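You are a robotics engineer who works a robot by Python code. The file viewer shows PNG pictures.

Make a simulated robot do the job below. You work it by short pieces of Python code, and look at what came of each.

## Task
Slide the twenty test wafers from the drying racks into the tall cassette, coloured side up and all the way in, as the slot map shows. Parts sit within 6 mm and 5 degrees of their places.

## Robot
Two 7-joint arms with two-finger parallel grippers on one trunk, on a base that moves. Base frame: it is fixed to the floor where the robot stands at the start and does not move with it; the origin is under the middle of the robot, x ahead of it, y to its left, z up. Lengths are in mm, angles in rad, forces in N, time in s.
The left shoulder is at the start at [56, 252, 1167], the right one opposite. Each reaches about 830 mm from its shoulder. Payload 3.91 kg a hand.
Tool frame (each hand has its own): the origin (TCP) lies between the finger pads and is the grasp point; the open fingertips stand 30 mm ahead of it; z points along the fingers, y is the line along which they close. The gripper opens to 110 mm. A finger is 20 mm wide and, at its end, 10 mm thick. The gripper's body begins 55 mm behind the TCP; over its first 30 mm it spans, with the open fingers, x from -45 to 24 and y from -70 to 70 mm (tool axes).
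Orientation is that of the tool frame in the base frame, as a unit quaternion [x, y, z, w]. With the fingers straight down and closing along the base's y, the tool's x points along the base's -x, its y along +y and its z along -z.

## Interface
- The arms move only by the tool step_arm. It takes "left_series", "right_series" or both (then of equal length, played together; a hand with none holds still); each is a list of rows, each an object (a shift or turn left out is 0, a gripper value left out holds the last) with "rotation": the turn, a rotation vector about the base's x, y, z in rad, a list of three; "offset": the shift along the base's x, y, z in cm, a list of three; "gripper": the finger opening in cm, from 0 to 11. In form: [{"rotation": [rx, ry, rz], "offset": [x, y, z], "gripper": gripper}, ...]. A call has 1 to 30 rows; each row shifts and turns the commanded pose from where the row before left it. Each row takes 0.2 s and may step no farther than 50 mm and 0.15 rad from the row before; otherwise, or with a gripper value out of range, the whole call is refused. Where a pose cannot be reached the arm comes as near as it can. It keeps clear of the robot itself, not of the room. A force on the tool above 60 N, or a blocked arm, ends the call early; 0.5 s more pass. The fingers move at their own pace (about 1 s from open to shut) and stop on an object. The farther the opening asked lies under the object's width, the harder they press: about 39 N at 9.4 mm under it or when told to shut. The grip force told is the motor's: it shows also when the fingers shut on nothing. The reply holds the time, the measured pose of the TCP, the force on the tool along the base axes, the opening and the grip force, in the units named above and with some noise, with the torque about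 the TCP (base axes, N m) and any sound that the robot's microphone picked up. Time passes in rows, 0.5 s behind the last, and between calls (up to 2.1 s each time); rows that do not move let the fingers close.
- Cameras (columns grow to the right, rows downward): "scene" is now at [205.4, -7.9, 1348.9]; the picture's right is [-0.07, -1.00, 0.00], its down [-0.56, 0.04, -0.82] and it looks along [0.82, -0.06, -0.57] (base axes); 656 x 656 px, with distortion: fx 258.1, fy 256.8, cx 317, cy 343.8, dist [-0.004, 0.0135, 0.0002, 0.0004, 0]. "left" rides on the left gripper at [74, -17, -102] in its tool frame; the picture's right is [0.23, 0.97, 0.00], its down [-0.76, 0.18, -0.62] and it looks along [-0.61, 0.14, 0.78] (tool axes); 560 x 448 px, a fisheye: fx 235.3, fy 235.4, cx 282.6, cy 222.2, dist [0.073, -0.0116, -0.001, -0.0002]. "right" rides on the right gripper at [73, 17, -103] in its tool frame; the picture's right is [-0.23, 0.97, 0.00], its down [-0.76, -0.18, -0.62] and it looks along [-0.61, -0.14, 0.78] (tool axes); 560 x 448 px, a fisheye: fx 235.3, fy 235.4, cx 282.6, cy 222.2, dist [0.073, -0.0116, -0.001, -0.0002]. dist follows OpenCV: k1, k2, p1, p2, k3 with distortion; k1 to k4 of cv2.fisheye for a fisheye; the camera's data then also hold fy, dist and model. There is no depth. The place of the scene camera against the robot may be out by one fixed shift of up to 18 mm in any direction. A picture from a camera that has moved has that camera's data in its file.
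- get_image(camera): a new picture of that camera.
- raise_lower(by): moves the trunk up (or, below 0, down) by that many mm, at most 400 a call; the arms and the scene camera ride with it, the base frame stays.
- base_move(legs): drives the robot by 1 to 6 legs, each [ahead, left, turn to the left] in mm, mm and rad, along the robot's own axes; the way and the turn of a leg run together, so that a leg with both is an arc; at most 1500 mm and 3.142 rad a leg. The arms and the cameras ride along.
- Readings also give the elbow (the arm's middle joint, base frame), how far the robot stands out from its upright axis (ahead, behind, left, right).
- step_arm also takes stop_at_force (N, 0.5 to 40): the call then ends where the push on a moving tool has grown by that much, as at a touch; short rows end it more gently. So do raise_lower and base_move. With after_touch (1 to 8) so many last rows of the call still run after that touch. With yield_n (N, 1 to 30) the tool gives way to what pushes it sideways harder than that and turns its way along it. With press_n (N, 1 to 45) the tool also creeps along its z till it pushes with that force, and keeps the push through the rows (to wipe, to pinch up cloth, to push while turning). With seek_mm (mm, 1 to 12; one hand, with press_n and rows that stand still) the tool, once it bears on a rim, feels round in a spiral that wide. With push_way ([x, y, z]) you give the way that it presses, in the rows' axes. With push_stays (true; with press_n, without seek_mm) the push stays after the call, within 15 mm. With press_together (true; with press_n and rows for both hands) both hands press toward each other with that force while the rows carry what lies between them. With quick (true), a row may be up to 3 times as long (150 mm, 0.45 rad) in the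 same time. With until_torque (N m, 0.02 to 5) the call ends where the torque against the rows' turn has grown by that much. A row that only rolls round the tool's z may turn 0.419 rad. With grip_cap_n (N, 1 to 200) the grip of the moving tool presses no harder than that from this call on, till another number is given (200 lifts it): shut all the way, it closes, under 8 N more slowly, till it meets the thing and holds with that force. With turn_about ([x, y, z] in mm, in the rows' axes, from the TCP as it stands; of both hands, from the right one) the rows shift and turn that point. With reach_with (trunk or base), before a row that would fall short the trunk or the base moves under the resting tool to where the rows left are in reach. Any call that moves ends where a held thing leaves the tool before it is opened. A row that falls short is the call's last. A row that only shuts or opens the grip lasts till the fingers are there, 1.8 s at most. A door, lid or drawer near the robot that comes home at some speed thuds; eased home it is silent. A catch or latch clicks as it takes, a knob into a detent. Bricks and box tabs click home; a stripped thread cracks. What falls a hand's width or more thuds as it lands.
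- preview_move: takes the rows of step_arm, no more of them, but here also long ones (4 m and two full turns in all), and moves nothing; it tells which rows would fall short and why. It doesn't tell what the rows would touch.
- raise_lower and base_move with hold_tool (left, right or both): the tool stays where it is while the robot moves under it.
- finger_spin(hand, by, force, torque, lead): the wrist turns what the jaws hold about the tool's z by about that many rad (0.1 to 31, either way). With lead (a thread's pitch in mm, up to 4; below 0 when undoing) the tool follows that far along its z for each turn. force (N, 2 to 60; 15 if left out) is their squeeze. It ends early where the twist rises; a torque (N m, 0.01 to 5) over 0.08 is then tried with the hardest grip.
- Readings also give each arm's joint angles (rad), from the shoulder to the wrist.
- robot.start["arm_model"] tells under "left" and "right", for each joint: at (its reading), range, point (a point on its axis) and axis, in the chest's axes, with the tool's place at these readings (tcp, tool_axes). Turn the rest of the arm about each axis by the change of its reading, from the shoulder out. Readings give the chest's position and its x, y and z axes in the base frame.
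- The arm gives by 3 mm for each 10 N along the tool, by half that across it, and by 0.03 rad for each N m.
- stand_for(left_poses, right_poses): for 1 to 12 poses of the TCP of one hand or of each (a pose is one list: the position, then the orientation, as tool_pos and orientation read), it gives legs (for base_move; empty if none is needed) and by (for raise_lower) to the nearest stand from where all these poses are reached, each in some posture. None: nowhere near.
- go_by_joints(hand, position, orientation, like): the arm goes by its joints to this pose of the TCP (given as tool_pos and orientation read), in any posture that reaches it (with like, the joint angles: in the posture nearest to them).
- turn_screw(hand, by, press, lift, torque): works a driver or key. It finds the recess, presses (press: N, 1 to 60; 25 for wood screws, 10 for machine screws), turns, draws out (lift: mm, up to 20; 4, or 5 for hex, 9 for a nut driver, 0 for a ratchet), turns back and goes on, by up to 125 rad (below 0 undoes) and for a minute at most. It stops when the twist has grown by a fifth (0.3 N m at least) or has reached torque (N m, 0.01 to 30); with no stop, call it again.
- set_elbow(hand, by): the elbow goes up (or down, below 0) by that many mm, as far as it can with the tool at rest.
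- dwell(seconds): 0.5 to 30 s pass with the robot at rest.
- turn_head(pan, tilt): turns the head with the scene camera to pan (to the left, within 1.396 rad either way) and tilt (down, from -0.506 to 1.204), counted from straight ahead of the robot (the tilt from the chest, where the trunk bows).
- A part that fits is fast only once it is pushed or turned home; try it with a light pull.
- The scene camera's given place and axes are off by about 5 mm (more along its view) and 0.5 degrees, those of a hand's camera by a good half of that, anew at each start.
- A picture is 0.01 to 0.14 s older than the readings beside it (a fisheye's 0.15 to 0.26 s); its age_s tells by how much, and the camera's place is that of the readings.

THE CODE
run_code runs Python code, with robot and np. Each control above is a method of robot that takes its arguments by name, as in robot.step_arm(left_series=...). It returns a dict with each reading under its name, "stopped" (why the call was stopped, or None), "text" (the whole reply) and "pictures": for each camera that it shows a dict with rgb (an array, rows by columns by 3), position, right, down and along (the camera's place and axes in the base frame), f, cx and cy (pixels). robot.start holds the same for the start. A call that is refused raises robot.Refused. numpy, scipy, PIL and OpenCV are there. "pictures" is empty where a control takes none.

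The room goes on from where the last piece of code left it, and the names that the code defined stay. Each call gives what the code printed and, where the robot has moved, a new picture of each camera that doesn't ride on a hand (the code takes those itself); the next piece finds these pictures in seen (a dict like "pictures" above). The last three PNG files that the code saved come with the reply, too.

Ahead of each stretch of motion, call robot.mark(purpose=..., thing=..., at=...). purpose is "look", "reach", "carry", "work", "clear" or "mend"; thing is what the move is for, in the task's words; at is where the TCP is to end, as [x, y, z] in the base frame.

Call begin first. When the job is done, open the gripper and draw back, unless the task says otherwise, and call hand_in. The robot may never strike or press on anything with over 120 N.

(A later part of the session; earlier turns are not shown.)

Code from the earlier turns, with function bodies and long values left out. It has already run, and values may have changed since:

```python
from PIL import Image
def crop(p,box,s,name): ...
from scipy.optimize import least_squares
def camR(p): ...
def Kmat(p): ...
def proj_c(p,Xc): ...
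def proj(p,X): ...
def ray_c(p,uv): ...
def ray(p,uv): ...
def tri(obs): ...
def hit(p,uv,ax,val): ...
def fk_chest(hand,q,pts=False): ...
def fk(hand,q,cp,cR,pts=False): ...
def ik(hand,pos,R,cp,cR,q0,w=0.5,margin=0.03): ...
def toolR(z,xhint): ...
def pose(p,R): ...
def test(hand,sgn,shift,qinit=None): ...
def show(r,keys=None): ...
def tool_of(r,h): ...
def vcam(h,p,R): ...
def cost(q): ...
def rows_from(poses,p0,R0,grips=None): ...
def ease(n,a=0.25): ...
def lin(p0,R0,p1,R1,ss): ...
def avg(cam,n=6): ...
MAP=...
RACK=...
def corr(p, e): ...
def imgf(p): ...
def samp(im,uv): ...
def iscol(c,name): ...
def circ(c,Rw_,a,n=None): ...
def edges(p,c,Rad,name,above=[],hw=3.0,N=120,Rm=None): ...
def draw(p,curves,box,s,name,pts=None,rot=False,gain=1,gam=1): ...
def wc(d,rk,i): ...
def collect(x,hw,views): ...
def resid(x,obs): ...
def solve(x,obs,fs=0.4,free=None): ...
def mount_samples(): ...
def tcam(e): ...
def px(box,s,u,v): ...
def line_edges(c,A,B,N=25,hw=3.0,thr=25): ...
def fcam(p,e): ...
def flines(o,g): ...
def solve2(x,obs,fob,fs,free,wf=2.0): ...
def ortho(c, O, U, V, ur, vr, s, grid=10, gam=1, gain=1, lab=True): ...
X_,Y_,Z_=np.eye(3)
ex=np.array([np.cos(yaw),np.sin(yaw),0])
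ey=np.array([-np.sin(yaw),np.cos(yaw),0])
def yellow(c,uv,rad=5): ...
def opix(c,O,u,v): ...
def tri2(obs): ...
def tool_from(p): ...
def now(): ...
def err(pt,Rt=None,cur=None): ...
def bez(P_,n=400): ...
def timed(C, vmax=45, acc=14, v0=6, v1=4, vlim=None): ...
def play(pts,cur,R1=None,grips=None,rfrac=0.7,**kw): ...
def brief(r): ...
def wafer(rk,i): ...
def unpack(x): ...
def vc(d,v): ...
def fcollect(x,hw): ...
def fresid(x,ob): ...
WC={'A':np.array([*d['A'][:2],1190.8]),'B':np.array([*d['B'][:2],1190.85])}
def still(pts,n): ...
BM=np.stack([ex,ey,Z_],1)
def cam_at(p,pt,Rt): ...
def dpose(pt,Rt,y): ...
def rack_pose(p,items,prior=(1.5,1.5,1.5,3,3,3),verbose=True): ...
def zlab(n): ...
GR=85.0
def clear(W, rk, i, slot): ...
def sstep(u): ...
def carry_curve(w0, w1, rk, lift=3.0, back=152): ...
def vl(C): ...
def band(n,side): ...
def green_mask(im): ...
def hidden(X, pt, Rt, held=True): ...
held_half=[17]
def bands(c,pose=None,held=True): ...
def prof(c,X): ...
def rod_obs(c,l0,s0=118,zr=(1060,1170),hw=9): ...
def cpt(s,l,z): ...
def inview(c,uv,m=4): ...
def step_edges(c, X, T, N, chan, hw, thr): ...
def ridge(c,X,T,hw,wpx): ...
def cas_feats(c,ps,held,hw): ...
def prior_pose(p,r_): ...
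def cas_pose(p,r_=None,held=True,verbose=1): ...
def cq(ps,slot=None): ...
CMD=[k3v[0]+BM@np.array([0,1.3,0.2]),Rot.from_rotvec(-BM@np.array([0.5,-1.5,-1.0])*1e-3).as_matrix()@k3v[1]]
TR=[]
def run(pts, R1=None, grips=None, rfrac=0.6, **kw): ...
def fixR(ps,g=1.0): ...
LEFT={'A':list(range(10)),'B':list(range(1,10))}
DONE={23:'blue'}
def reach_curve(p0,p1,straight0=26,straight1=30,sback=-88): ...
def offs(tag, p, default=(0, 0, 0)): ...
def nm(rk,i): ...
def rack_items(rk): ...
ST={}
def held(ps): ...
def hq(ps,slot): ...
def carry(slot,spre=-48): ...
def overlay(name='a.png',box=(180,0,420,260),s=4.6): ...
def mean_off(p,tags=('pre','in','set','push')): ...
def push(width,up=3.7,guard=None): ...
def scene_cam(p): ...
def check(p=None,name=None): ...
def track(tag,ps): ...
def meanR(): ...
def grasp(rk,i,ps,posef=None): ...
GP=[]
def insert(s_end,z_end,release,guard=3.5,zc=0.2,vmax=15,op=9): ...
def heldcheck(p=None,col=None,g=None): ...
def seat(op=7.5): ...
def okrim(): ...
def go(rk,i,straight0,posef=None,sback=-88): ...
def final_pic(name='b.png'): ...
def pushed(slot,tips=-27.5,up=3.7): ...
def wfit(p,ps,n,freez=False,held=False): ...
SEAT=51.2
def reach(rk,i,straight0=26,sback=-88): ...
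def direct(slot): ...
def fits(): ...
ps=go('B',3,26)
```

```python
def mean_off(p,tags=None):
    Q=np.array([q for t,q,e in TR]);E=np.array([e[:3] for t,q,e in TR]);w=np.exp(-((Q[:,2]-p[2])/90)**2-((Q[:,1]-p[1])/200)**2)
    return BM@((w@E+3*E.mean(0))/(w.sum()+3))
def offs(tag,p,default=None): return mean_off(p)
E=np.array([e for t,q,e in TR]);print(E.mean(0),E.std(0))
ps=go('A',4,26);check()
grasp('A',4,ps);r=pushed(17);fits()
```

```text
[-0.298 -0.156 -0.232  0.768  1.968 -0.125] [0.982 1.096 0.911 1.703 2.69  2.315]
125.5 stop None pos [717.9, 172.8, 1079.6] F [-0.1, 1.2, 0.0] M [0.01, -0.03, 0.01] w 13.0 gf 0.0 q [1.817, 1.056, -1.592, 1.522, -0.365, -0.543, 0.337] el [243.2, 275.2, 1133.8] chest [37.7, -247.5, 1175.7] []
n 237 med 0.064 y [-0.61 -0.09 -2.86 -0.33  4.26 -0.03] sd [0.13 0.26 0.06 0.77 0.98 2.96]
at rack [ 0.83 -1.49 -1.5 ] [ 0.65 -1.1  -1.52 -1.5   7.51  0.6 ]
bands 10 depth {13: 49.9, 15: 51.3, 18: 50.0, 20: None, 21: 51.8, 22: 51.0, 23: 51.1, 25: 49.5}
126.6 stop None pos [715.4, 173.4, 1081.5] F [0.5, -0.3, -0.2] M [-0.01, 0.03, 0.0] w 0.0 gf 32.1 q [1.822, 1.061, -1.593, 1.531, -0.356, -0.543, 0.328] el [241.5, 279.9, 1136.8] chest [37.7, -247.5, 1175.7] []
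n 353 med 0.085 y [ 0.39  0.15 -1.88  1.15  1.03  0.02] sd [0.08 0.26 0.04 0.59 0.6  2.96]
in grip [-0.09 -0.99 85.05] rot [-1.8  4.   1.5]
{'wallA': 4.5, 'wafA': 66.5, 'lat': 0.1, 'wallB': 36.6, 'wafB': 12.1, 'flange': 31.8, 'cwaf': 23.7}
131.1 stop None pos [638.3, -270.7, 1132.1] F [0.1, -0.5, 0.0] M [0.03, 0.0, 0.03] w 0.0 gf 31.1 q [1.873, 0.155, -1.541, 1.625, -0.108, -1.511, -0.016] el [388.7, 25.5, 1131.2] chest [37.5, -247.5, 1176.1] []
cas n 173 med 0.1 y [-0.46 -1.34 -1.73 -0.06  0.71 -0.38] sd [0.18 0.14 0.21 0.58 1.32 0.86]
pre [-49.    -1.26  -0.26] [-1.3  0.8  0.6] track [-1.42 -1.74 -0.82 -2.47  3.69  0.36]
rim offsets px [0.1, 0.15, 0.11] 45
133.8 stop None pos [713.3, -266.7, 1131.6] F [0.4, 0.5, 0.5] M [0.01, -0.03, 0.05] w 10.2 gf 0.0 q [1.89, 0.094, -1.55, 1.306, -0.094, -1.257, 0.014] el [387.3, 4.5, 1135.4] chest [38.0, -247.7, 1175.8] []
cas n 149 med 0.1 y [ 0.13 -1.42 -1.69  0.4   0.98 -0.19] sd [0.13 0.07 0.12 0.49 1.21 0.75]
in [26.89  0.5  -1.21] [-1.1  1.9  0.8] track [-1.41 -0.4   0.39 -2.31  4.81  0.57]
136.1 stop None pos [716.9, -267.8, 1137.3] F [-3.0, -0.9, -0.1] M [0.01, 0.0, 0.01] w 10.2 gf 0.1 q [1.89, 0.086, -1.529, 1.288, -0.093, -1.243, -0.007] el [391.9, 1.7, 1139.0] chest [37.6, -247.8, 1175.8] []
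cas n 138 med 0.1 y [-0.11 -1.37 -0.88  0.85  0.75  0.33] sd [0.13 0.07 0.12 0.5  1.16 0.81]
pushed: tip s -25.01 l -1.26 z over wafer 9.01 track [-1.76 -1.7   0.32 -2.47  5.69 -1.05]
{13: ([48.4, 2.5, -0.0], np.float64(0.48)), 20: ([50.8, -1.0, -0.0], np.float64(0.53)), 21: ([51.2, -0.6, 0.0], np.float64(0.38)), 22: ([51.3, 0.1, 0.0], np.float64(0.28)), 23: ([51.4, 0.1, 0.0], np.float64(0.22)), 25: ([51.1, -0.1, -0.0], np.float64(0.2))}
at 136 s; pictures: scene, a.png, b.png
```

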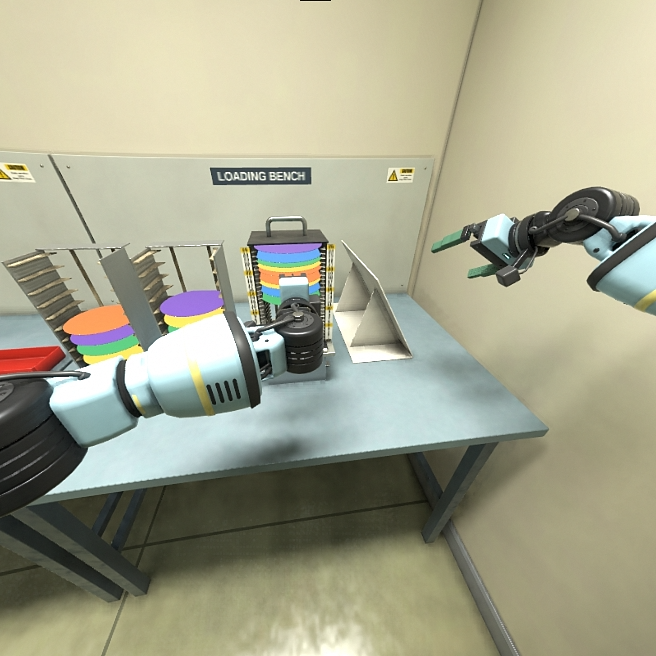

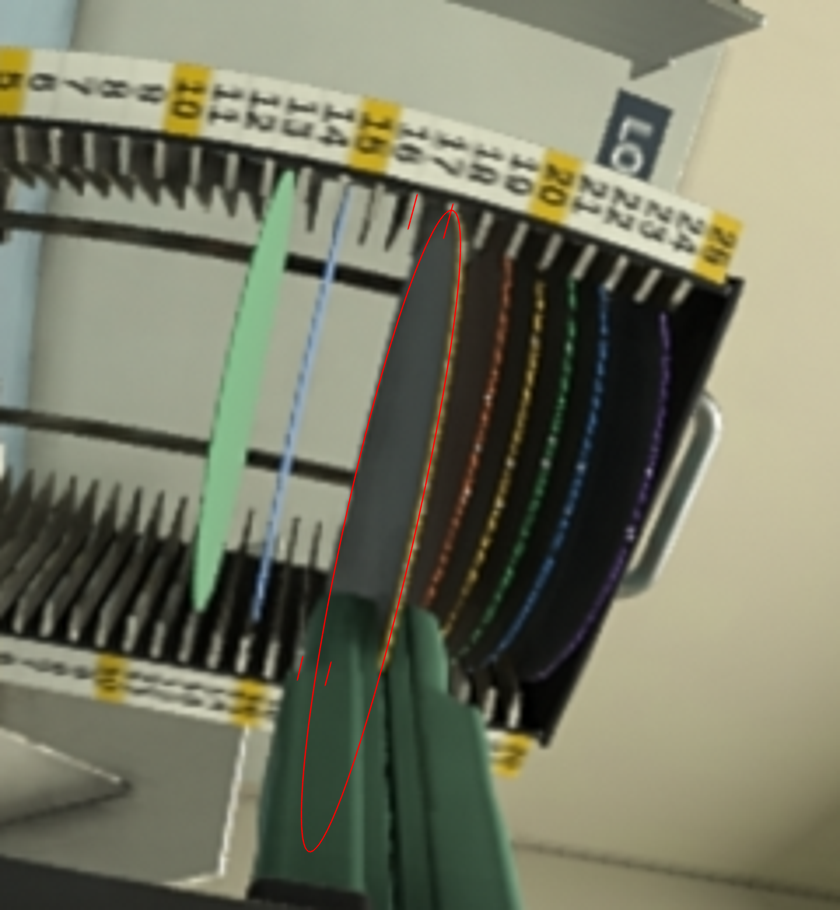

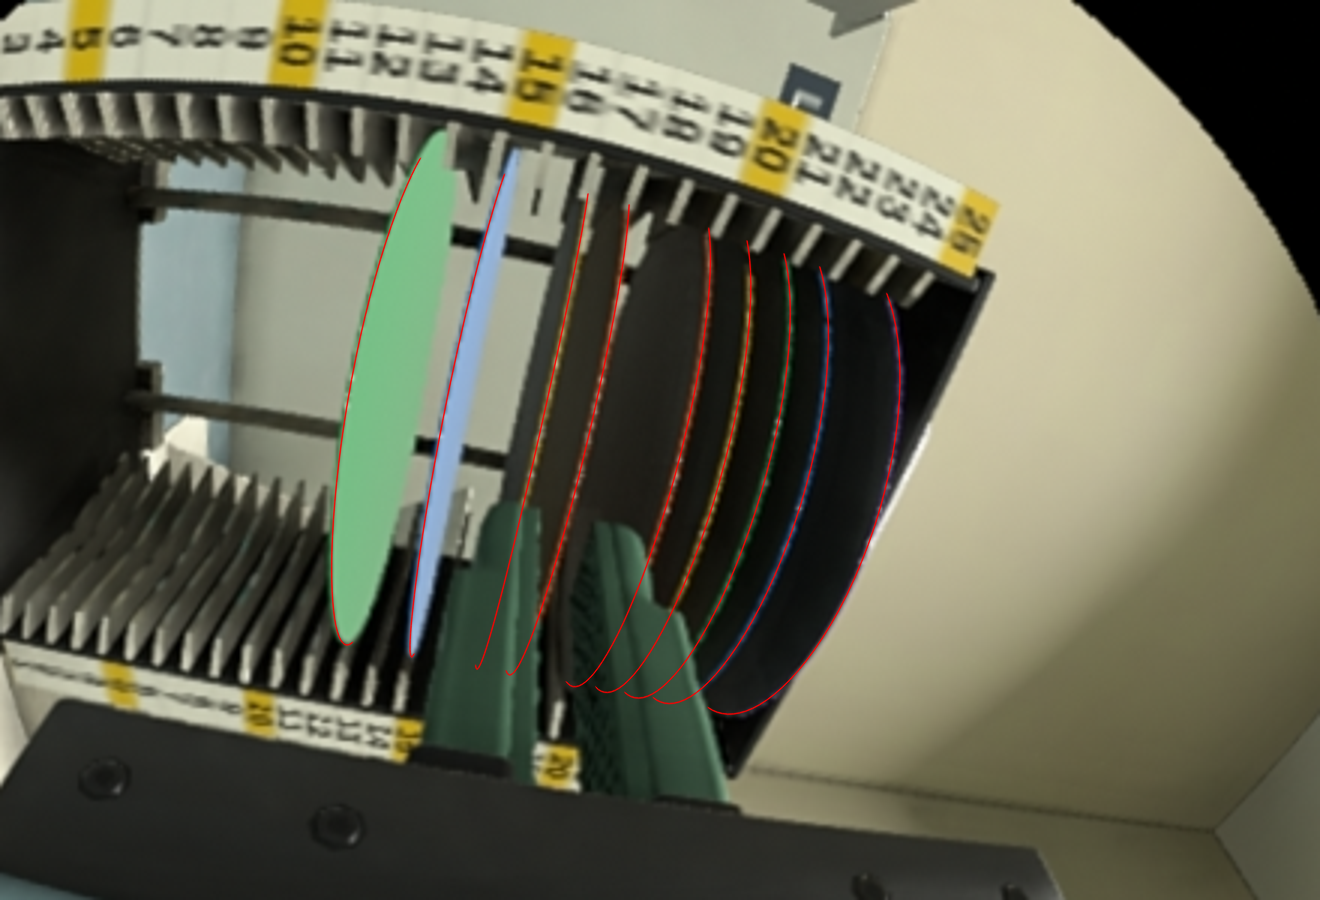

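```python
TIP=-54.5
ps=go('B',4,10);check()
grasp('B',4,ps);r=pushed(16);fits()
```

```text
139.0 stop None pos [722.4, -36.0, 1081.0] F [0.2, 0.2, -0.2] M [0.0, 0.01, -0.03] w 12.9 gf 0.1 q [1.822, 0.675, -1.599, 1.614, -0.225, -0.998, 0.155] el [333.2, 188.3, 1120.7] chest [38.0, -248.7, 1174.2] []
n 262 med 0.083 y [-0.52 -1.63 -0.84 -0.39  2.02 -0.58] sd [0.11 0.27 0.06 0.72 0.86 2.96]
at rack [-1.82 -0.3  -0.65] [-2.27 -0.61 -0.88 -3.72  0.19  0.21]
bands 10 depth {13: 49.9, 15: 51.4, 17: 50.5, 18: 49.3, 20: None, 21: 51.7, 22: 51.3, 23: 50.9, 25: 49.6}
140.3 stop None pos [724.2, -36.7, 1079.8] F [-0.2, 0.0, -0.5] M [-0.04, 0.01, 0.02] w 0.0 gf 9.0 q [1.824, 0.672, -1.597, 1.609, -0.222, -0.995, 0.152] el [332.5, 186.6, 1119.4] chest [38.1, -248.7, 1174.2] []
n 373 med 0.102 y [ 0.84  0.22 -0.11  0.92  2.72  0.04] sd [0.08 0.26 0.05 0.58 0.57 2.96]
in grip [ 0.25 -0.63 85.62] rot [-2.1 -5.2 -1.9]
{'wallA': 55.0, 'wafA': 60.5, 'wallB': 4.7, 'wafB': 28.8, 'lat': 0.1, 'flange': 29.4, 'cwaf': 13.2}
143.8 stop None pos [638.1, -269.5, 1124.0] F [-0.1, 0.0, -0.3] M [0.03, 0.02, -0.02] w 0.0 gf 9.4 q [1.845, 0.159, -1.536, 1.625, -0.145, -1.506, -0.017] el [389.7, 23.4, 1117.0] chest [38.1, -248.7, 1174.1] []
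cas n 173 med 0.09 y [ 0.49 -0.52 -1.52  0.53  0.37  0.16] sd [0.17 0.14 0.2  0.56 1.27 0.86]
pre [-47.96   1.13   1.38] [-1.7 -6.4 -0.1] track [-0.55  0.6   0.21 -3.41 -1.18  0.19]
rim offsets px [-0.13, 0.15, 0.12] 45
146.5 stop None pos [714.0, -266.1, 1117.0] F [-0.6, -0.1, -0.2] M [0.01, 0.0, 0.03] w 8.4 gf 0.0 q [1.845, 0.091, -1.527, 1.297, -0.152, -1.248, 0.012] el [387.0, -0.9, 1125.8] chest [36.0, -248.1, 1176.2] []
cas n 147 med 0.09 y [ 0.33 -1.67 -0.59  1.43  0.98 -0.19] sd [0.11 0.07 0.11 0.48 1.1  0.76]
in [28.01  0.7  -3.29] [-1.4 -7.2  0.3] track [-0.68  0.51 -1.49 -3.15 -1.98  0.55]
148.8 stop None pos [716.2, -266.1, 1126.7] F [-2.3, -0.2, 1.1] M [0.02, 0.0, -0.01] w 8.4 gf 0.3 q [1.868, 0.087, -1.527, 1.29, -0.131, -1.241, 0.005] el [389.1, 3.5, 1126.4] chest [36.6, -249.0, 1175.2] []
cas n 141 med 0.1 y [-0.11 -1.77 -1.07  1.33  0.9   0.44] sd [0.12 0.07 0.12 0.5  1.2  0.77]
pushed: tip s -25.21 l -0.31 z over wafer 8.29 track [-1.36 -0.18 -0.64 -3.11 -2.44 -1.04]
{20: ([50.4, -1.0, -0.0], np.float64(0.37)), 21: ([51.0, -0.3, 0.0], np.float64(0.27)), 22: ([51.1, 0.1, 0.0], np.float64(0.21)), 23: ([51.1, 0.1, 0.0], np.float64(0.17)), 25: ([51.1, 0.4, -0.0], np.float64(0.24))}
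at 149 s; pictures: scene, a.png, b.png
```

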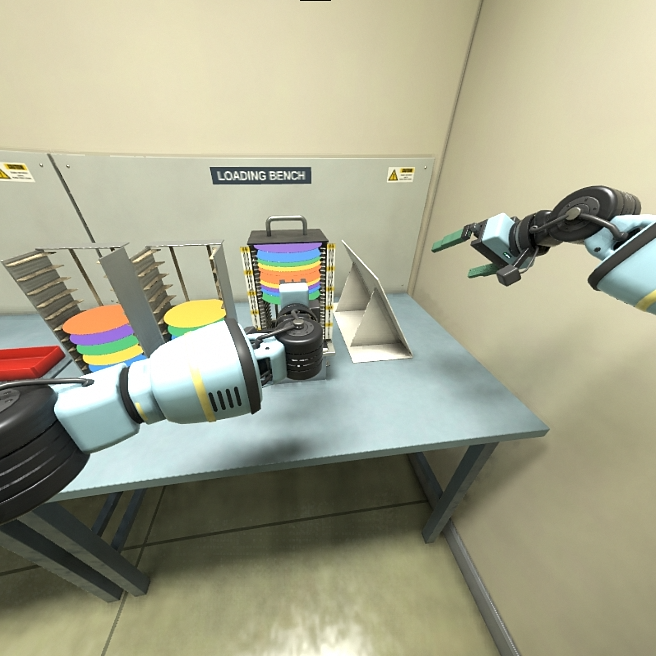

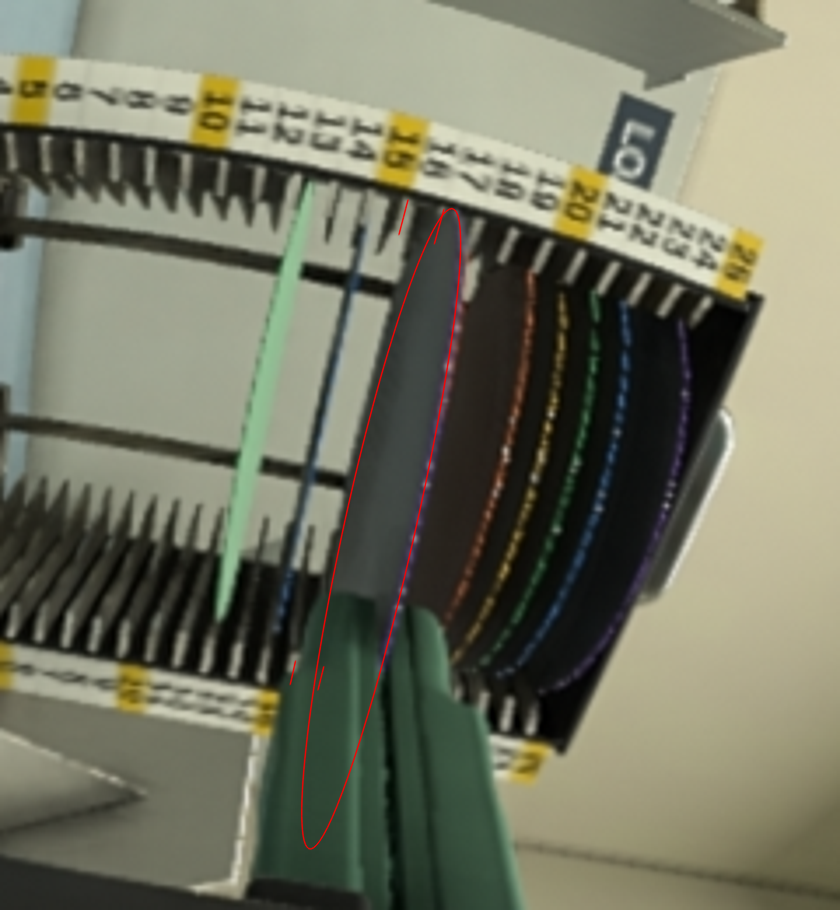

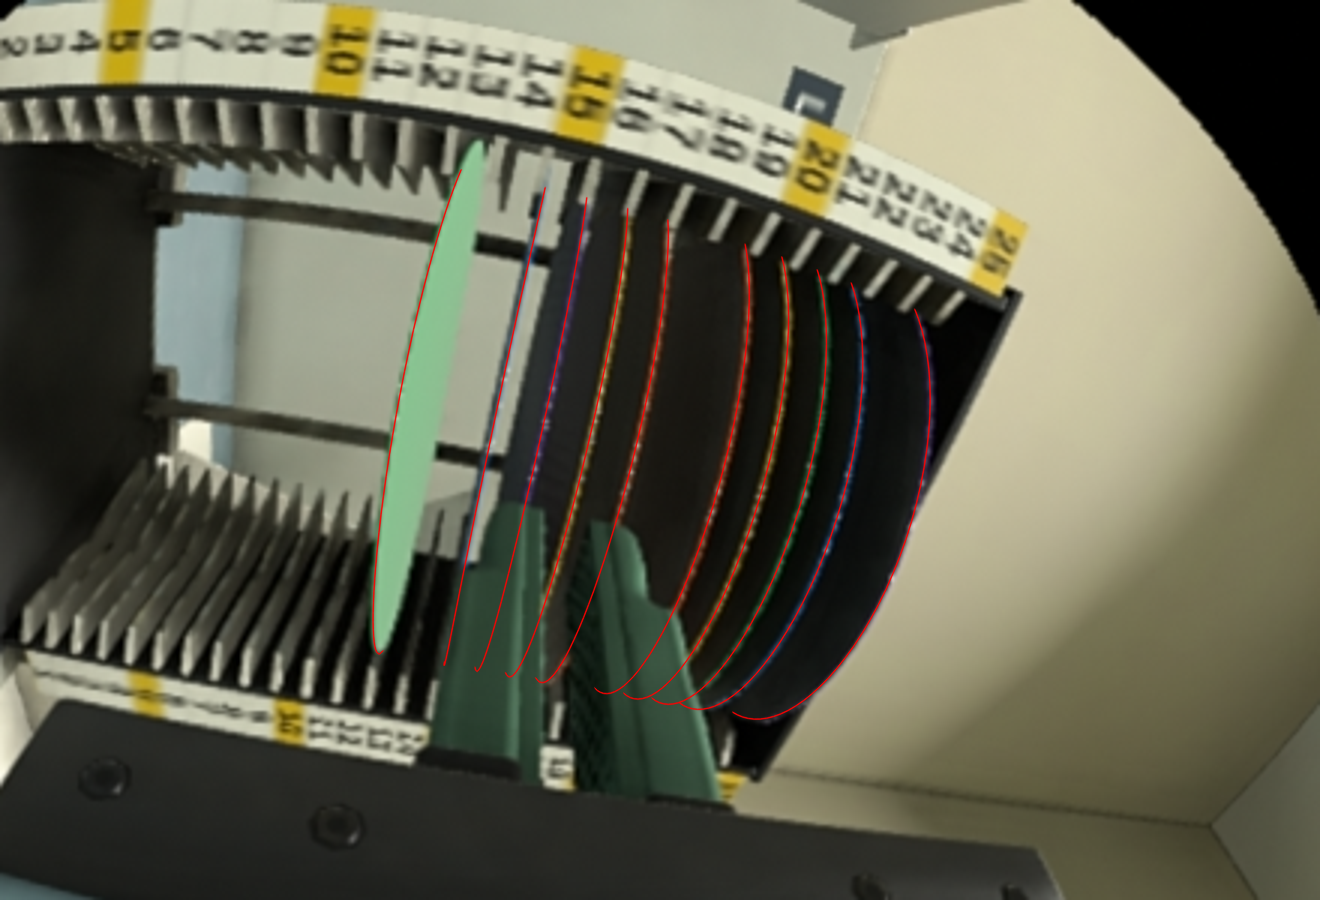

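```python
rk,i,p,r_,ps_=GP[-1];c=cam_at(p,*ps_)
O=np.r_[WC[rk][:2],0]
Image.fromarray(ortho(c,O-ex*47,-ey,Z_,(-95,95),(1000,1210),6,10)).save('a.png')
crop(p,(0,0,560,300),2.4,'b.png')
def rprof(c,O,s,ls,zs): return np.mean([prof(c,O+ex*s+ey*ls[:,None]+Z_*z) for z in zs],0)
for rk,i,p,r_,ps_ in GP[-5:]:
    c=cam_at(p,*ps_);O=np.r_[WC[rk][:2],0];z=wafer(rk,i)[2];out=[]
    ls=np.arange(77.5,84,0.05);v=rprof(c,O,-47,ls,np.arange(z-30,z+30,3));out.append(ls[np.argmax(np.gradient(v))])
    for l0 in(42,-42):
        ls=np.arange(l0-9,l0+9,0.1);v=rprof(c,O,66,ls,np.arange(z+8,z+22,2) if l0>0 else np.arange(z-22,z-16,1));w=np.linspace(v[:10].mean(),v[-10:].mean(),len(v))-v;h=ls[w>w.max()/2];out+=[(h[0]+h[-1])/2,h[-1]-h[0]]
    print(rk,i,np.round(out,2))
```

```text
B 2 [ 80.55  42.7    7.   -40.15   7.5 ]
A 3 [ 80.6   42.65   7.5  -40.15   7.5 ]
B 3 [ 80.6   42.6    7.   -40.25   7.5 ]
A 4 [ 80.5   42.8    7.4  -40.05   7.5 ]
B 4 [ 80.6  42.6   7.4 -40.3   7.8]
at 149 s; pictures: a.png, b.png
```

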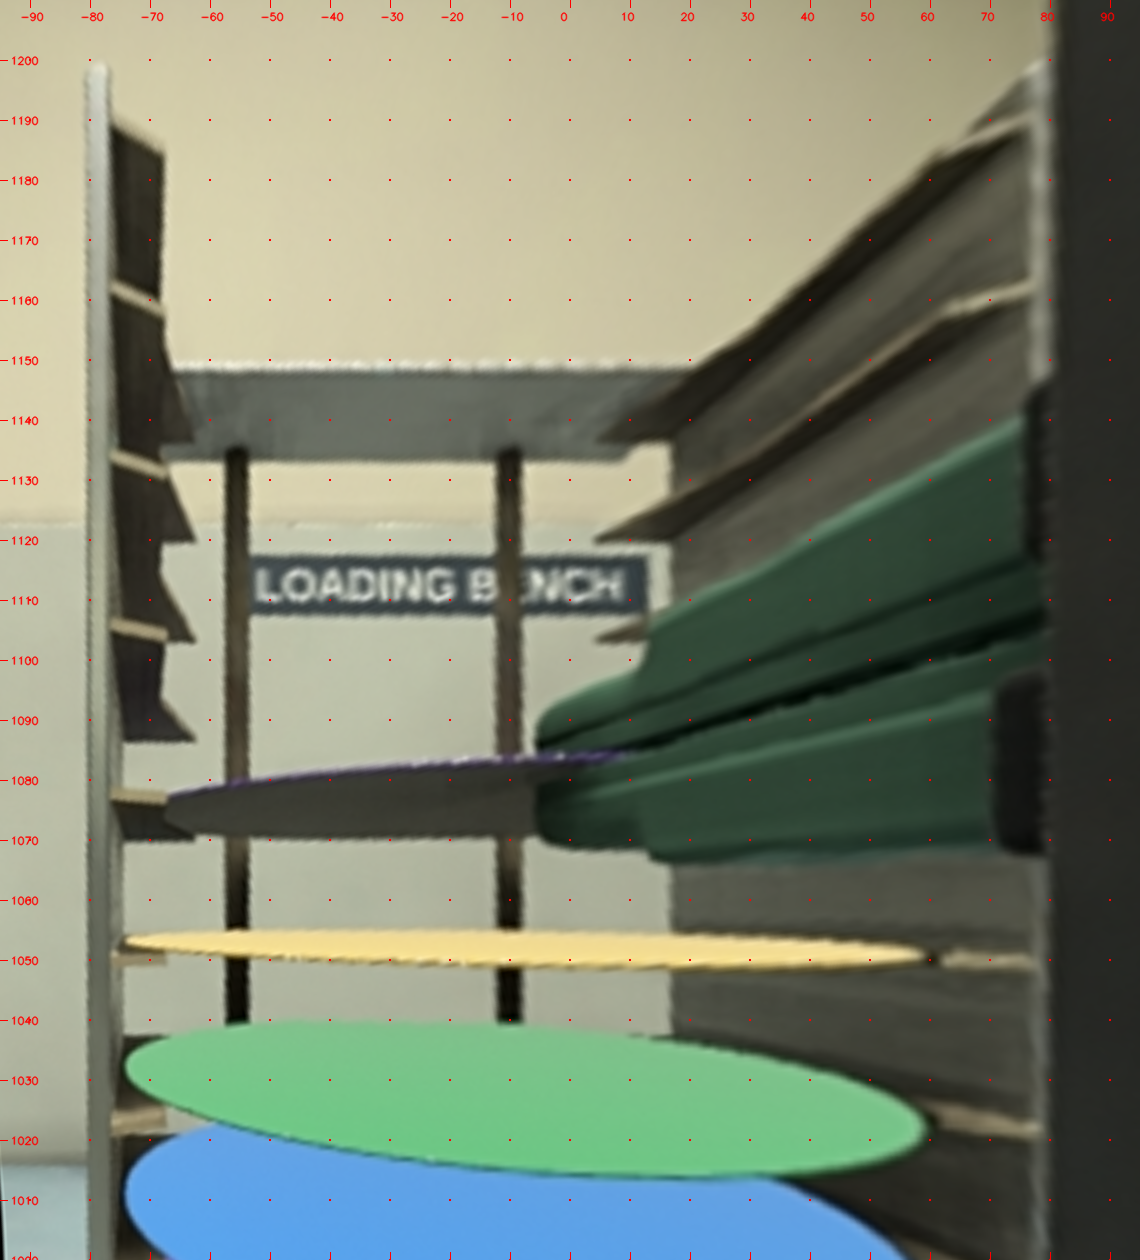

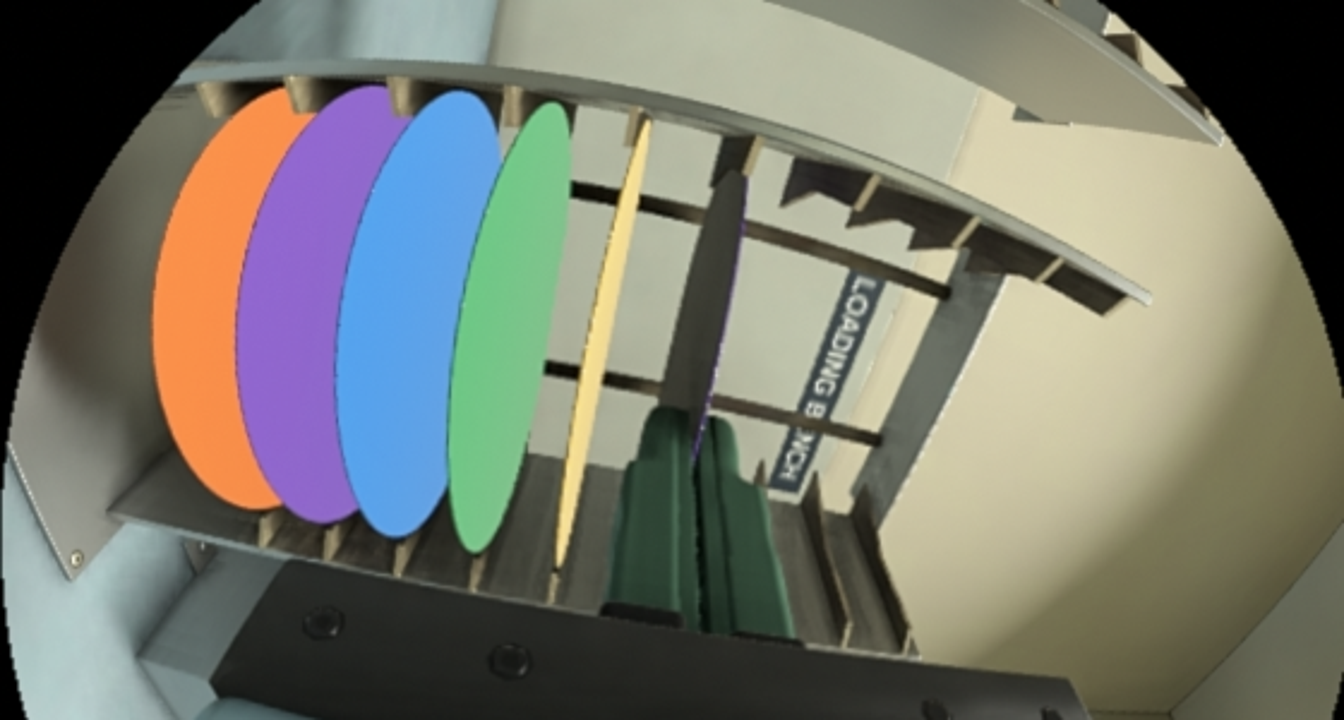

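```python
RG=dict(lo=80.55,rs=70.0,rl=42.2,rr=-42.0,ws=45.6,bs=48.0,bz=1198.0,b2s=70.0,b2z=1196.0,ls=45.6,lz=-2.4)
def rpt(rk,s,l,z):
    s,l,z=np.broadcast_arrays(np.asarray(s,float),np.asarray(l,float),np.asarray(z,float));return np.r_[WC[rk][:2],0]+s[...,None]*ex+l[...,None]*ey+z[...,None]*Z_
def rmodel(rk,i,G):
    z=wafer(rk,i)[2];zs=np.arange(z-30,min(z+110,1185),5.);L_=(1/3,1/3,1/3)
    M={'lo':(rpt(rk,-47,G['lo'],np.arange(z-40,min(z+50,1190),5.)),Z_,-ey,20),
       'rl':(rpt(rk,G['rs'],G['rl'],zs),Z_,None,0),'rr':(rpt(rk,G['rs'],G['rr'],zs),Z_,None,0),
       'ws':(rpt(rk,G['ws'],-76.5,np.array([wafer(rk,j)[2]+dz for j in range(1,10) if i-6<j<i+2 for dz in(6,9,12)])),Z_,-ey,40),
       'led':(rpt(rk,G['ls'],np.array([[68.5,70,71.5]]),np.array([[wafer(rk,j)[2]+G['lz']] for j in range(max(i-1,0),i+1)])).reshape(-1,3),ey,Z_,50)}
    if i>=3: M['b2']=(rpt(rk,G['b2s'],np.arange(-30,31,5.),G['b2z']),ey,Z_,30)
    return M
def rfeats(c,ps,rk,i,hw,G):
    F=[]
    for k,(X,T,N,thr) in rmodel(rk,i,G).items():
        if N is None: ok,uv,n=ridge(c,X,T,hw,np.linalg.norm(proj(c,X+ey*3.7)-proj(c,X-ey*3.7),axis=1))
        else: ok,uv,n=step_edges(c,X,T,N,(1/3,)*3,min(hw,2.5) if k=='lo' else hw,thr)
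        ok&=~hidden(X,*ps,held=True);F.append((k,np.where(ok)[0],uv[ok],n[ok]))
    return F
held_half[0]=17
keys=['lo','rl','rr','ws','b2s','b2z','lz'];G=dict(RG)
for hw in(5,2.5,2):
    D=[(rk,i,cam_at(p,*ps_),rfeats(cam_at(p,*ps_),ps_,rk,i,hw,G)) for rk,i,p,r_,ps_ in GP[2:]]
    def f(y):
        g=dict(G);g.update(zip(keys,y));out=[]
        for rk,i,c,F in D:
            M=rmodel(rk,i,g);out+=[((uv-proj(c,M[k][0][ix]))*n).sum(1) for k,ix,uv,n in F if len(ix)]
        return np.r_[np.concatenate(out),(y-np.array([RG[k] for k in keys]))/10]
    o=least_squares(f,[G[k] for k in keys],loss='cauchy',f_scale=0.3);G.update(zip(keys,o.x));print({k:round(float(G[k]),2) for k in keys},np.median(abs(o.fun)).round(3))
RG=G
def rack_pose2(p,r_,rk,i,usew=True):
    p0,R0=prior_pose(p,r_);y=np.array([0.3,-0.4,-1.2,0.5,1.5,0]);y0=y.copy();cs=[(j,wafer(rk,j)+Z_*0.35) for j in LEFT[rk] if j>i] if usew else []
    for hw,fs in((5,1.5),(3,0.5),(2,0.3)):
        ps=dpose(p0,R0,y);c=cam_at(p,*ps);M=rmodel(rk,i,RG);F=rfeats(c,ps,rk,i,hw,RG)
        ob=[(M[k][0][ix],uv,n,np.zeros(len(ix))) for k,ix,uv,n in F]
        for j,cc in cs:
            a,uv,n=edges(c,cc,75,RACK[rk][j],[q for jj,q in cs if jj!=j],hw=max(hw,2.5))
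            if len(a)>3: ob.append((circ(cc,75,a),uv,n,np.full(len(a),0.15)))
        X,uv,n,b=[np.concatenate(t) for t in zip(*ob)]
        def f(y,raw=False):
            e=((uv-proj(cam_at(p,*dpose(p0,R0,y)),X))*n).sum(1)-b
            return e if raw else np.r_[np.sign(e)*np.sqrt(fs**2*np.log1p((e/fs)**2))/0.4,(y-y0)/np.array([1,1,1.2,1.5,2,1.5])]
        o=least_squares(f,y);y=o.x
    print('rack',{k:len(ix) for k,ix,_,_ in F},'n',len(X),'med',np.median(abs(f(y,True))).round(2),'y',y.round(2),'sd',np.sqrt(np.diag(np.linalg.inv(o.jac.T@o.jac))).round(2))
    return dpose(p0,R0,y)
for rk,i,p,r_,ps_ in GP[3:]:
    t=rack_pose2(p,r_,rk,i,usew=False);print(rk,i,np.round(err(ps_[0],ps_[1],cur=t),2).tolist())
```

```text
{'lo': 80.64, 'rl': 42.15, 'rr': -41.88, 'ws': 46.44, 'b2s': 74.32, 'b2z': 1198.09, 'lz': -2.17} 0.09
{'lo': 80.64, 'rl': 42.15, 'rr': -41.87, 'ws': 46.44, 'b2s': 74.4, 'b2z': 1198.14, 'lz': -2.17} 0.093
{'lo': 80.64, 'rl': 42.15, 'rr': -41.87, 'ws': 46.44, 'b2s': 74.4, 'b2z': 1198.14, 'lz': -2.17} 0.092
rack {'lo': 18, 'rl': 11, 'rr': 7, 'ws': 3, 'led': 6} n 45 med 0.07 y [ 0.67 -1.36 -1.    1.4   1.49  0.28] sd [0.41 0.09 0.32 1.19 1.93 1.16]
B 2 [[-0.24, 0.01, -0.17], [0.89, -0.55, 0.53]]
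rack {'lo': 18, 'rl': 17, 'rr': 10, 'ws': 3, 'led': 6, 'b2': 13} n 67 med 0.06 y [ 0.84  0.27 -1.59  1.59  1.44  0.7 ] sd [0.36 0.09 0.3  1.09 1.69 1.09]
A 3 [[-0.03, -0.03, -0.03], [0.46, 0.06, 0.24]]
rack {'lo': 18, 'rl': 13, 'rr': 13, 'ws': 3, 'led': 6, 'b2': 13} n 66 med 0.09 y [ 0.11 -0.37 -1.73  0.97  2.19  0.3 ] sd [0.35 0.1  0.31 1.08 1.72 1.13]
B 3 [[0.19, 0.02, -0.59], [1.98, -3.33, 0.18]]
rack {'lo': 18, 'rl': 23, 'rr': 16, 'ws': 5, 'led': 6, 'b2': 13} n 81 med 0.07 y [ 0.47  0.28 -1.69  1.23  1.74  0.33] sd [0.33 0.09 0.29 0.98 1.59 1.06]
A 4 [[-0.17, 0.06, -0.07], [1.12, -0.35, -0.56]]
rack {'lo': 18, 'rl': 20, 'rr': 18, 'ws': 4, 'led': 6, 'b2': 13} n 79 med 0.07 y [ 0.59  0.05 -0.56  1.64  1.65  0.62] sd [0.33 0.1  0.29 0.99 1.59 1.07]
B 4 [[0.07, -0.08, -0.12], [1.05, -0.38, 0.9]]
at 149 s; pictures: none, as the robot has not moved
```

```python
def pick(rk,i,straight0,sback=-88):
    pf=lambda p,r:rack_pose2(p,r,rk,i)
    ps=go(rk,i,straight0,posef=pf,sback=sback);check()
    return grasp(rk,i,ps,posef=pf)
pick('A',5,10);r=direct(11);fits()
```

```text
153.0 stop None pos [715.7, 172.2, 1051.1] F [-0.1, 0.2, -0.1] M [-0.03, -0.02, 0.03] w 13.3 gf 0.0 q [1.705, 1.038, -1.527, 1.496, -0.476, -0.546, 0.403] el [244.4, 275.0, 1116.5] chest [36.7, -248.5, 1176.2] []
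rack {'lo': 18, 'rl': 23, 'rr': 19, 'ws': 2, 'led': 6, 'b2': 13} n 298 med 0.1 y [ 0.46  0.23 -0.23  1.62  2.28 -1.09] sd [0.07 0.08 0.06 0.45 0.57 0.75]
at rack [-0.03 -1.05 -0.01] [-0.31 -0.96 -0.32 -3.4   2.21 -0.97]
bands 10 depth {13: 50.1, 15: 51.3, 16: 51.6, 17: 50.4, 18: 49.5, 20: None, 21: 51.6, 22: 50.9, 23: 51.0, 25: 49.4}
154.4 stop None pos [715.7, 172.5, 1051.9] F [-0.4, -0.6, 1.6] M [0.03, -0.09, 0.0] w 0.0 gf 9.1 q [1.703, 1.038, -1.525, 1.494, -0.48, -0.546, 0.405] el [244.4, 275.0, 1116.5] chest [36.5, -248.5, 1176.2] []
rack {'lo': 18, 'rl': 24, 'rr': 18, 'ws': 4, 'led': 6, 'b2': 13} n 299 med 0.1 y [-0.11 -0.31 -1.16  1.54  2.79 -0.42] sd [0.07 0.07 0.06 0.45 0.59 0.74]
in grip [ 0.93 -0.19 85.18] rot [-0.5 -0.7 -0.5]
{'wallA': 4.5, 'wafA': 120.8, 'lat': 0.1, 'wallB': 36.6, 'wafB': 12.1, 'flange': 31.8, 'cwaf': 36.9}
158.7 stop None pos [639.8, -271.1, 1073.3] F [-0.2, -0.3, -0.7] M [-0.01, 0.0, 0.02] w 0.0 gf 9.3 q [1.724, 0.147, -1.536, 1.581, -0.26, -1.473, 0.002] el [378.7, 20.7, 1082.0] chest [36.4, -248.3, 1175.8] []
cas n 164 med 0.1 y [-0.29 -0.92 -1.6   0.98  0.8   0.14] sd [0.16 0.16 0.19 0.56 1.22 0.97]
pre [-46.96  -0.21  -1.19] [-1.2 -2.1  0.7] track [ 0.42 -0.63 -2.08 -4.08  0.25  0.69]
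rim offsets px [0.0, 0.13, 0.08] 45
161.6 stop None pos [738.1, -266.4, 1072.6] F [0.5, 0.9, 0.3] M [0.0, 0.04, 0.03] w 8.1 gf 0.1 q [1.763, 0.044, -1.511, 1.141, -0.248, -1.141, 0.054] el [384.9, -11.3, 1096.4] chest [36.4, -248.3, 1175.9] []
cas n 98 med 0.08 y [-0.08 -0.87 -1.47  0.82 -0.31  0.35] sd [0.19 0.06 0.12 0.51 1.35 0.85]
in [50.55  0.44 -1.74] [ 0.  -1.2 -1.4] track [-0.94  0.17 -0.31 -2.9   1.16 -1.39]
{13: ([51.2, 1.2, 0.0], np.float64(0.44)), 15: ([51.7, 0.2, -0.0], np.float64(0.25)), 16: ([51.4, 0.5, 0.0], np.float64(0.19)), 17: ([51.1, 0.8, 0.0], np.float64(0.15)), 18: ([51.0, -1.2, -0.0], np.float64(0.13)), 20: ([50.7, -1.3, 0.0], np.float64(0.12)), 21: ([51.3, -0.6, -0.0], np.float64(0.11)), 22: ([51.4, -0.1, 0.0], np.float64(0.11)), 23: ([51.4, -0.2, 0.0], np.float64(0.11)), 25: ([50.8, -0.3, 0.0], np.float64(0.74))}
at 162 s; pictures: scene, a.png, b.png
```

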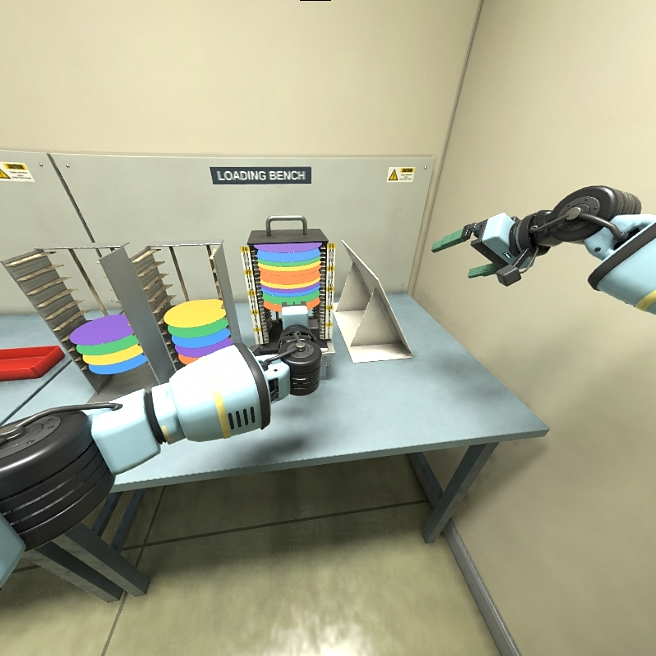

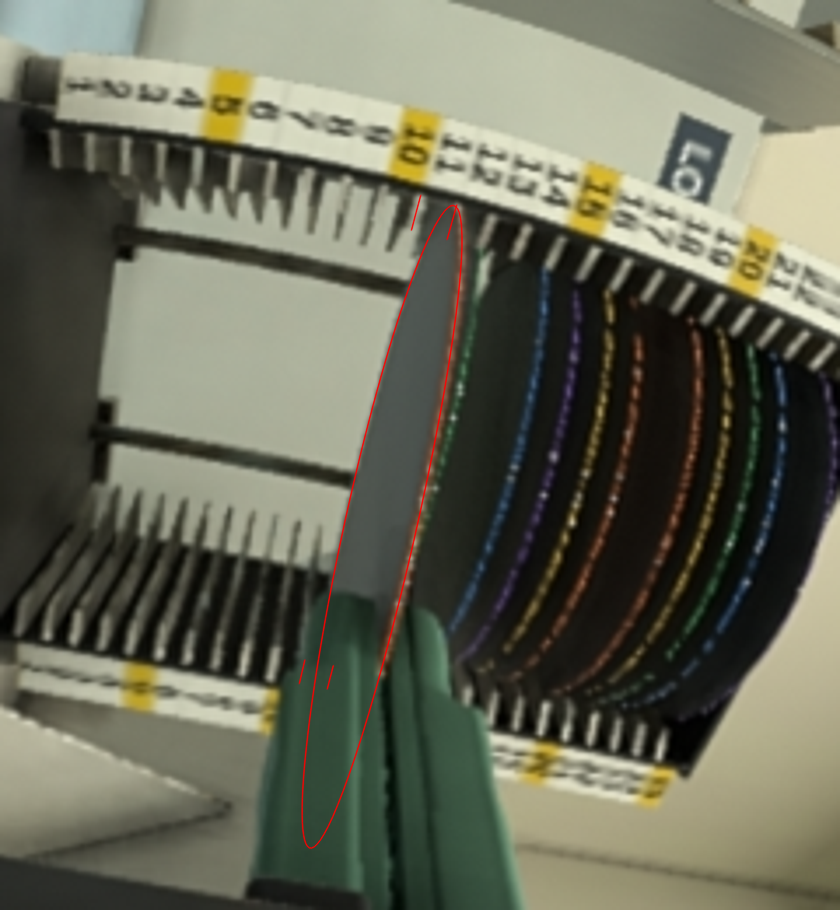

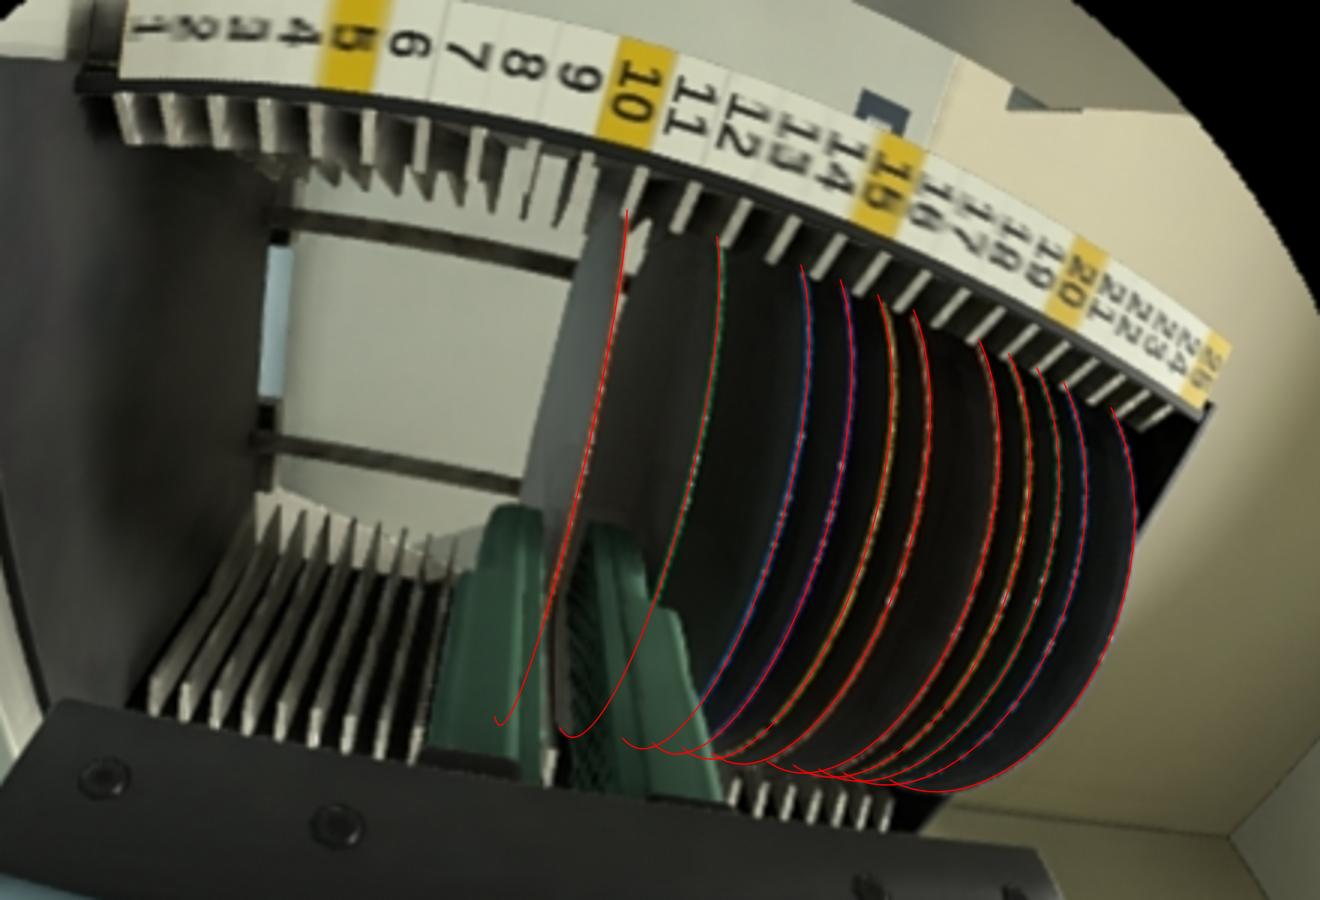

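```python
pick('B',5,26);r=direct(8);fits()
```

```text
164.7 stop None pos [724.8, -39.3, 1050.3] F [0.7, 0.2, -0.2] M [-0.01, 0.01, 0.02] w 13.1 gf 0.0 q [1.717, 0.653, -1.536, 1.569, -0.3, -0.972, 0.155] el [328.8, 181.5, 1096.4] chest [35.7, -248.4, 1176.7] []
rack {'lo': 18, 'rl': 19, 'rr': 17, 'ws': 1, 'led': 6, 'b2': 13} n 322 med 0.1 y [ 0.34  1.04 -0.11  1.91 -0.66  1.84] sd [0.06 0.08 0.05 0.43 0.48 0.79]
at rack [ 0.16 -1.26 -0.62] [-0.51 -1.6  -1.02 -4.36 -2.12 -3.09]
bands 10 depth {11: 50.3, 13: 51.0, 15: 51.3, 16: 51.6, 17: 50.6, 18: 49.7, 20: None, 21: 51.4, 22: 50.8, 23: 50.9, 25: 49.4}
166.3 stop None pos [724.5, -38.0, 1051.8] F [0.3, 0.2, 1.9] M [0.08, -0.04, -0.04] w 0.0 gf 36.3 q [1.717, 0.654, -1.534, 1.569, -0.3, -0.972, 0.152] el [326.5, 182.8, 1097.6] chest [35.6, -248.4, 1176.7] []
rack {'lo': 18, 'rl': 20, 'rr': 17, 'ws': 4, 'led': 6, 'b2': 13} n 325 med 0.1 y [ 0.81  0.04 -1.12  0.77  1.2  -0.02] sd [0.06 0.08 0.05 0.44 0.48 0.76]
in grip [ 1.58 -0.44 84.64] rot [ 0.9 -2.  -3.6]
{'wallA': 55.0, 'wafA': 60.5, 'wallB': 4.7, 'wafB': 73.8, 'lat': 0.1, 'flange': 29.4, 'cwaf': 19.1}
169.8 stop None pos [639.6, -272.3, 1046.5] F [0.3, 0.8, -0.3] M [-0.04, -0.02, 0.0] w 0.0 gf 36.9 q [1.669, 0.14, -1.546, 1.55, -0.318, -1.456, 0.026] el [372.3, 19.6, 1066.2] chest [36.4, -246.9, 1175.6] []
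cas n 145 med 0.09 y [ 0.03 -0.65 -1.31  0.66  0.21 -0.13] sd [0.19 0.17 0.19 0.6  1.24 1.07]
pre [-47.86  -0.27   0.32] [-0.2 -1.   0.3] track [-0.4  -0.66 -0.62 -3.53 -0.45 -0.24]
rim offsets px [-0.56, -0.52, -0.17] 45
172.7 stop None pos [737.8, -268.3, 1043.6] F [0.7, -0.1, 0.0] M [0.01, -0.03, 0.02] w 8.1 gf 0.0 q [1.709, 0.023, -1.515, 1.093, -0.312, -1.119, 0.096] el [380.6, -19.1, 1078.3] chest [36.3, -246.9, 1175.7] []
cas n 91 med 0.09 y [ 1.25 -0.78 -1.31  1.97  0.91 -0.94] sd [0.21 0.06 0.12 0.54 1.41 0.91]
in [51.12 -0.57 -1.9 ] [-0.3 -2.8 -1.3] track [-0.58 -0.9  -0.34 -3.63 -2.3  -1.8 ]
{11: ([50.8, 0.9, 0.0], np.float64(0.31)), 13: ([51.0, 1.2, 0.0], np.float64(0.18)), 15: ([51.7, 0.3, 0.0], np.float64(0.13)), 16: ([51.4, 0.6, 0.0], np.float64(0.13)), 17: ([51.2, 0.8, 0.0], np.float64(0.11)), 18: ([51.1, -1.1, -0.0], np.float64(0.1)), 20: ([50.8, -1.3, -0.0], np.float64(0.1)), 21: ([51.4, -0.4, 0.0], np.float64(0.1)), 22: ([51.5, -0.0, 0.0], np.float64(0.1)), 23: ([51.5, -0.2, 0.0], np.float64(0.09)), 25: None}
at 173 s; pictures: scene, a.png, b.png
```

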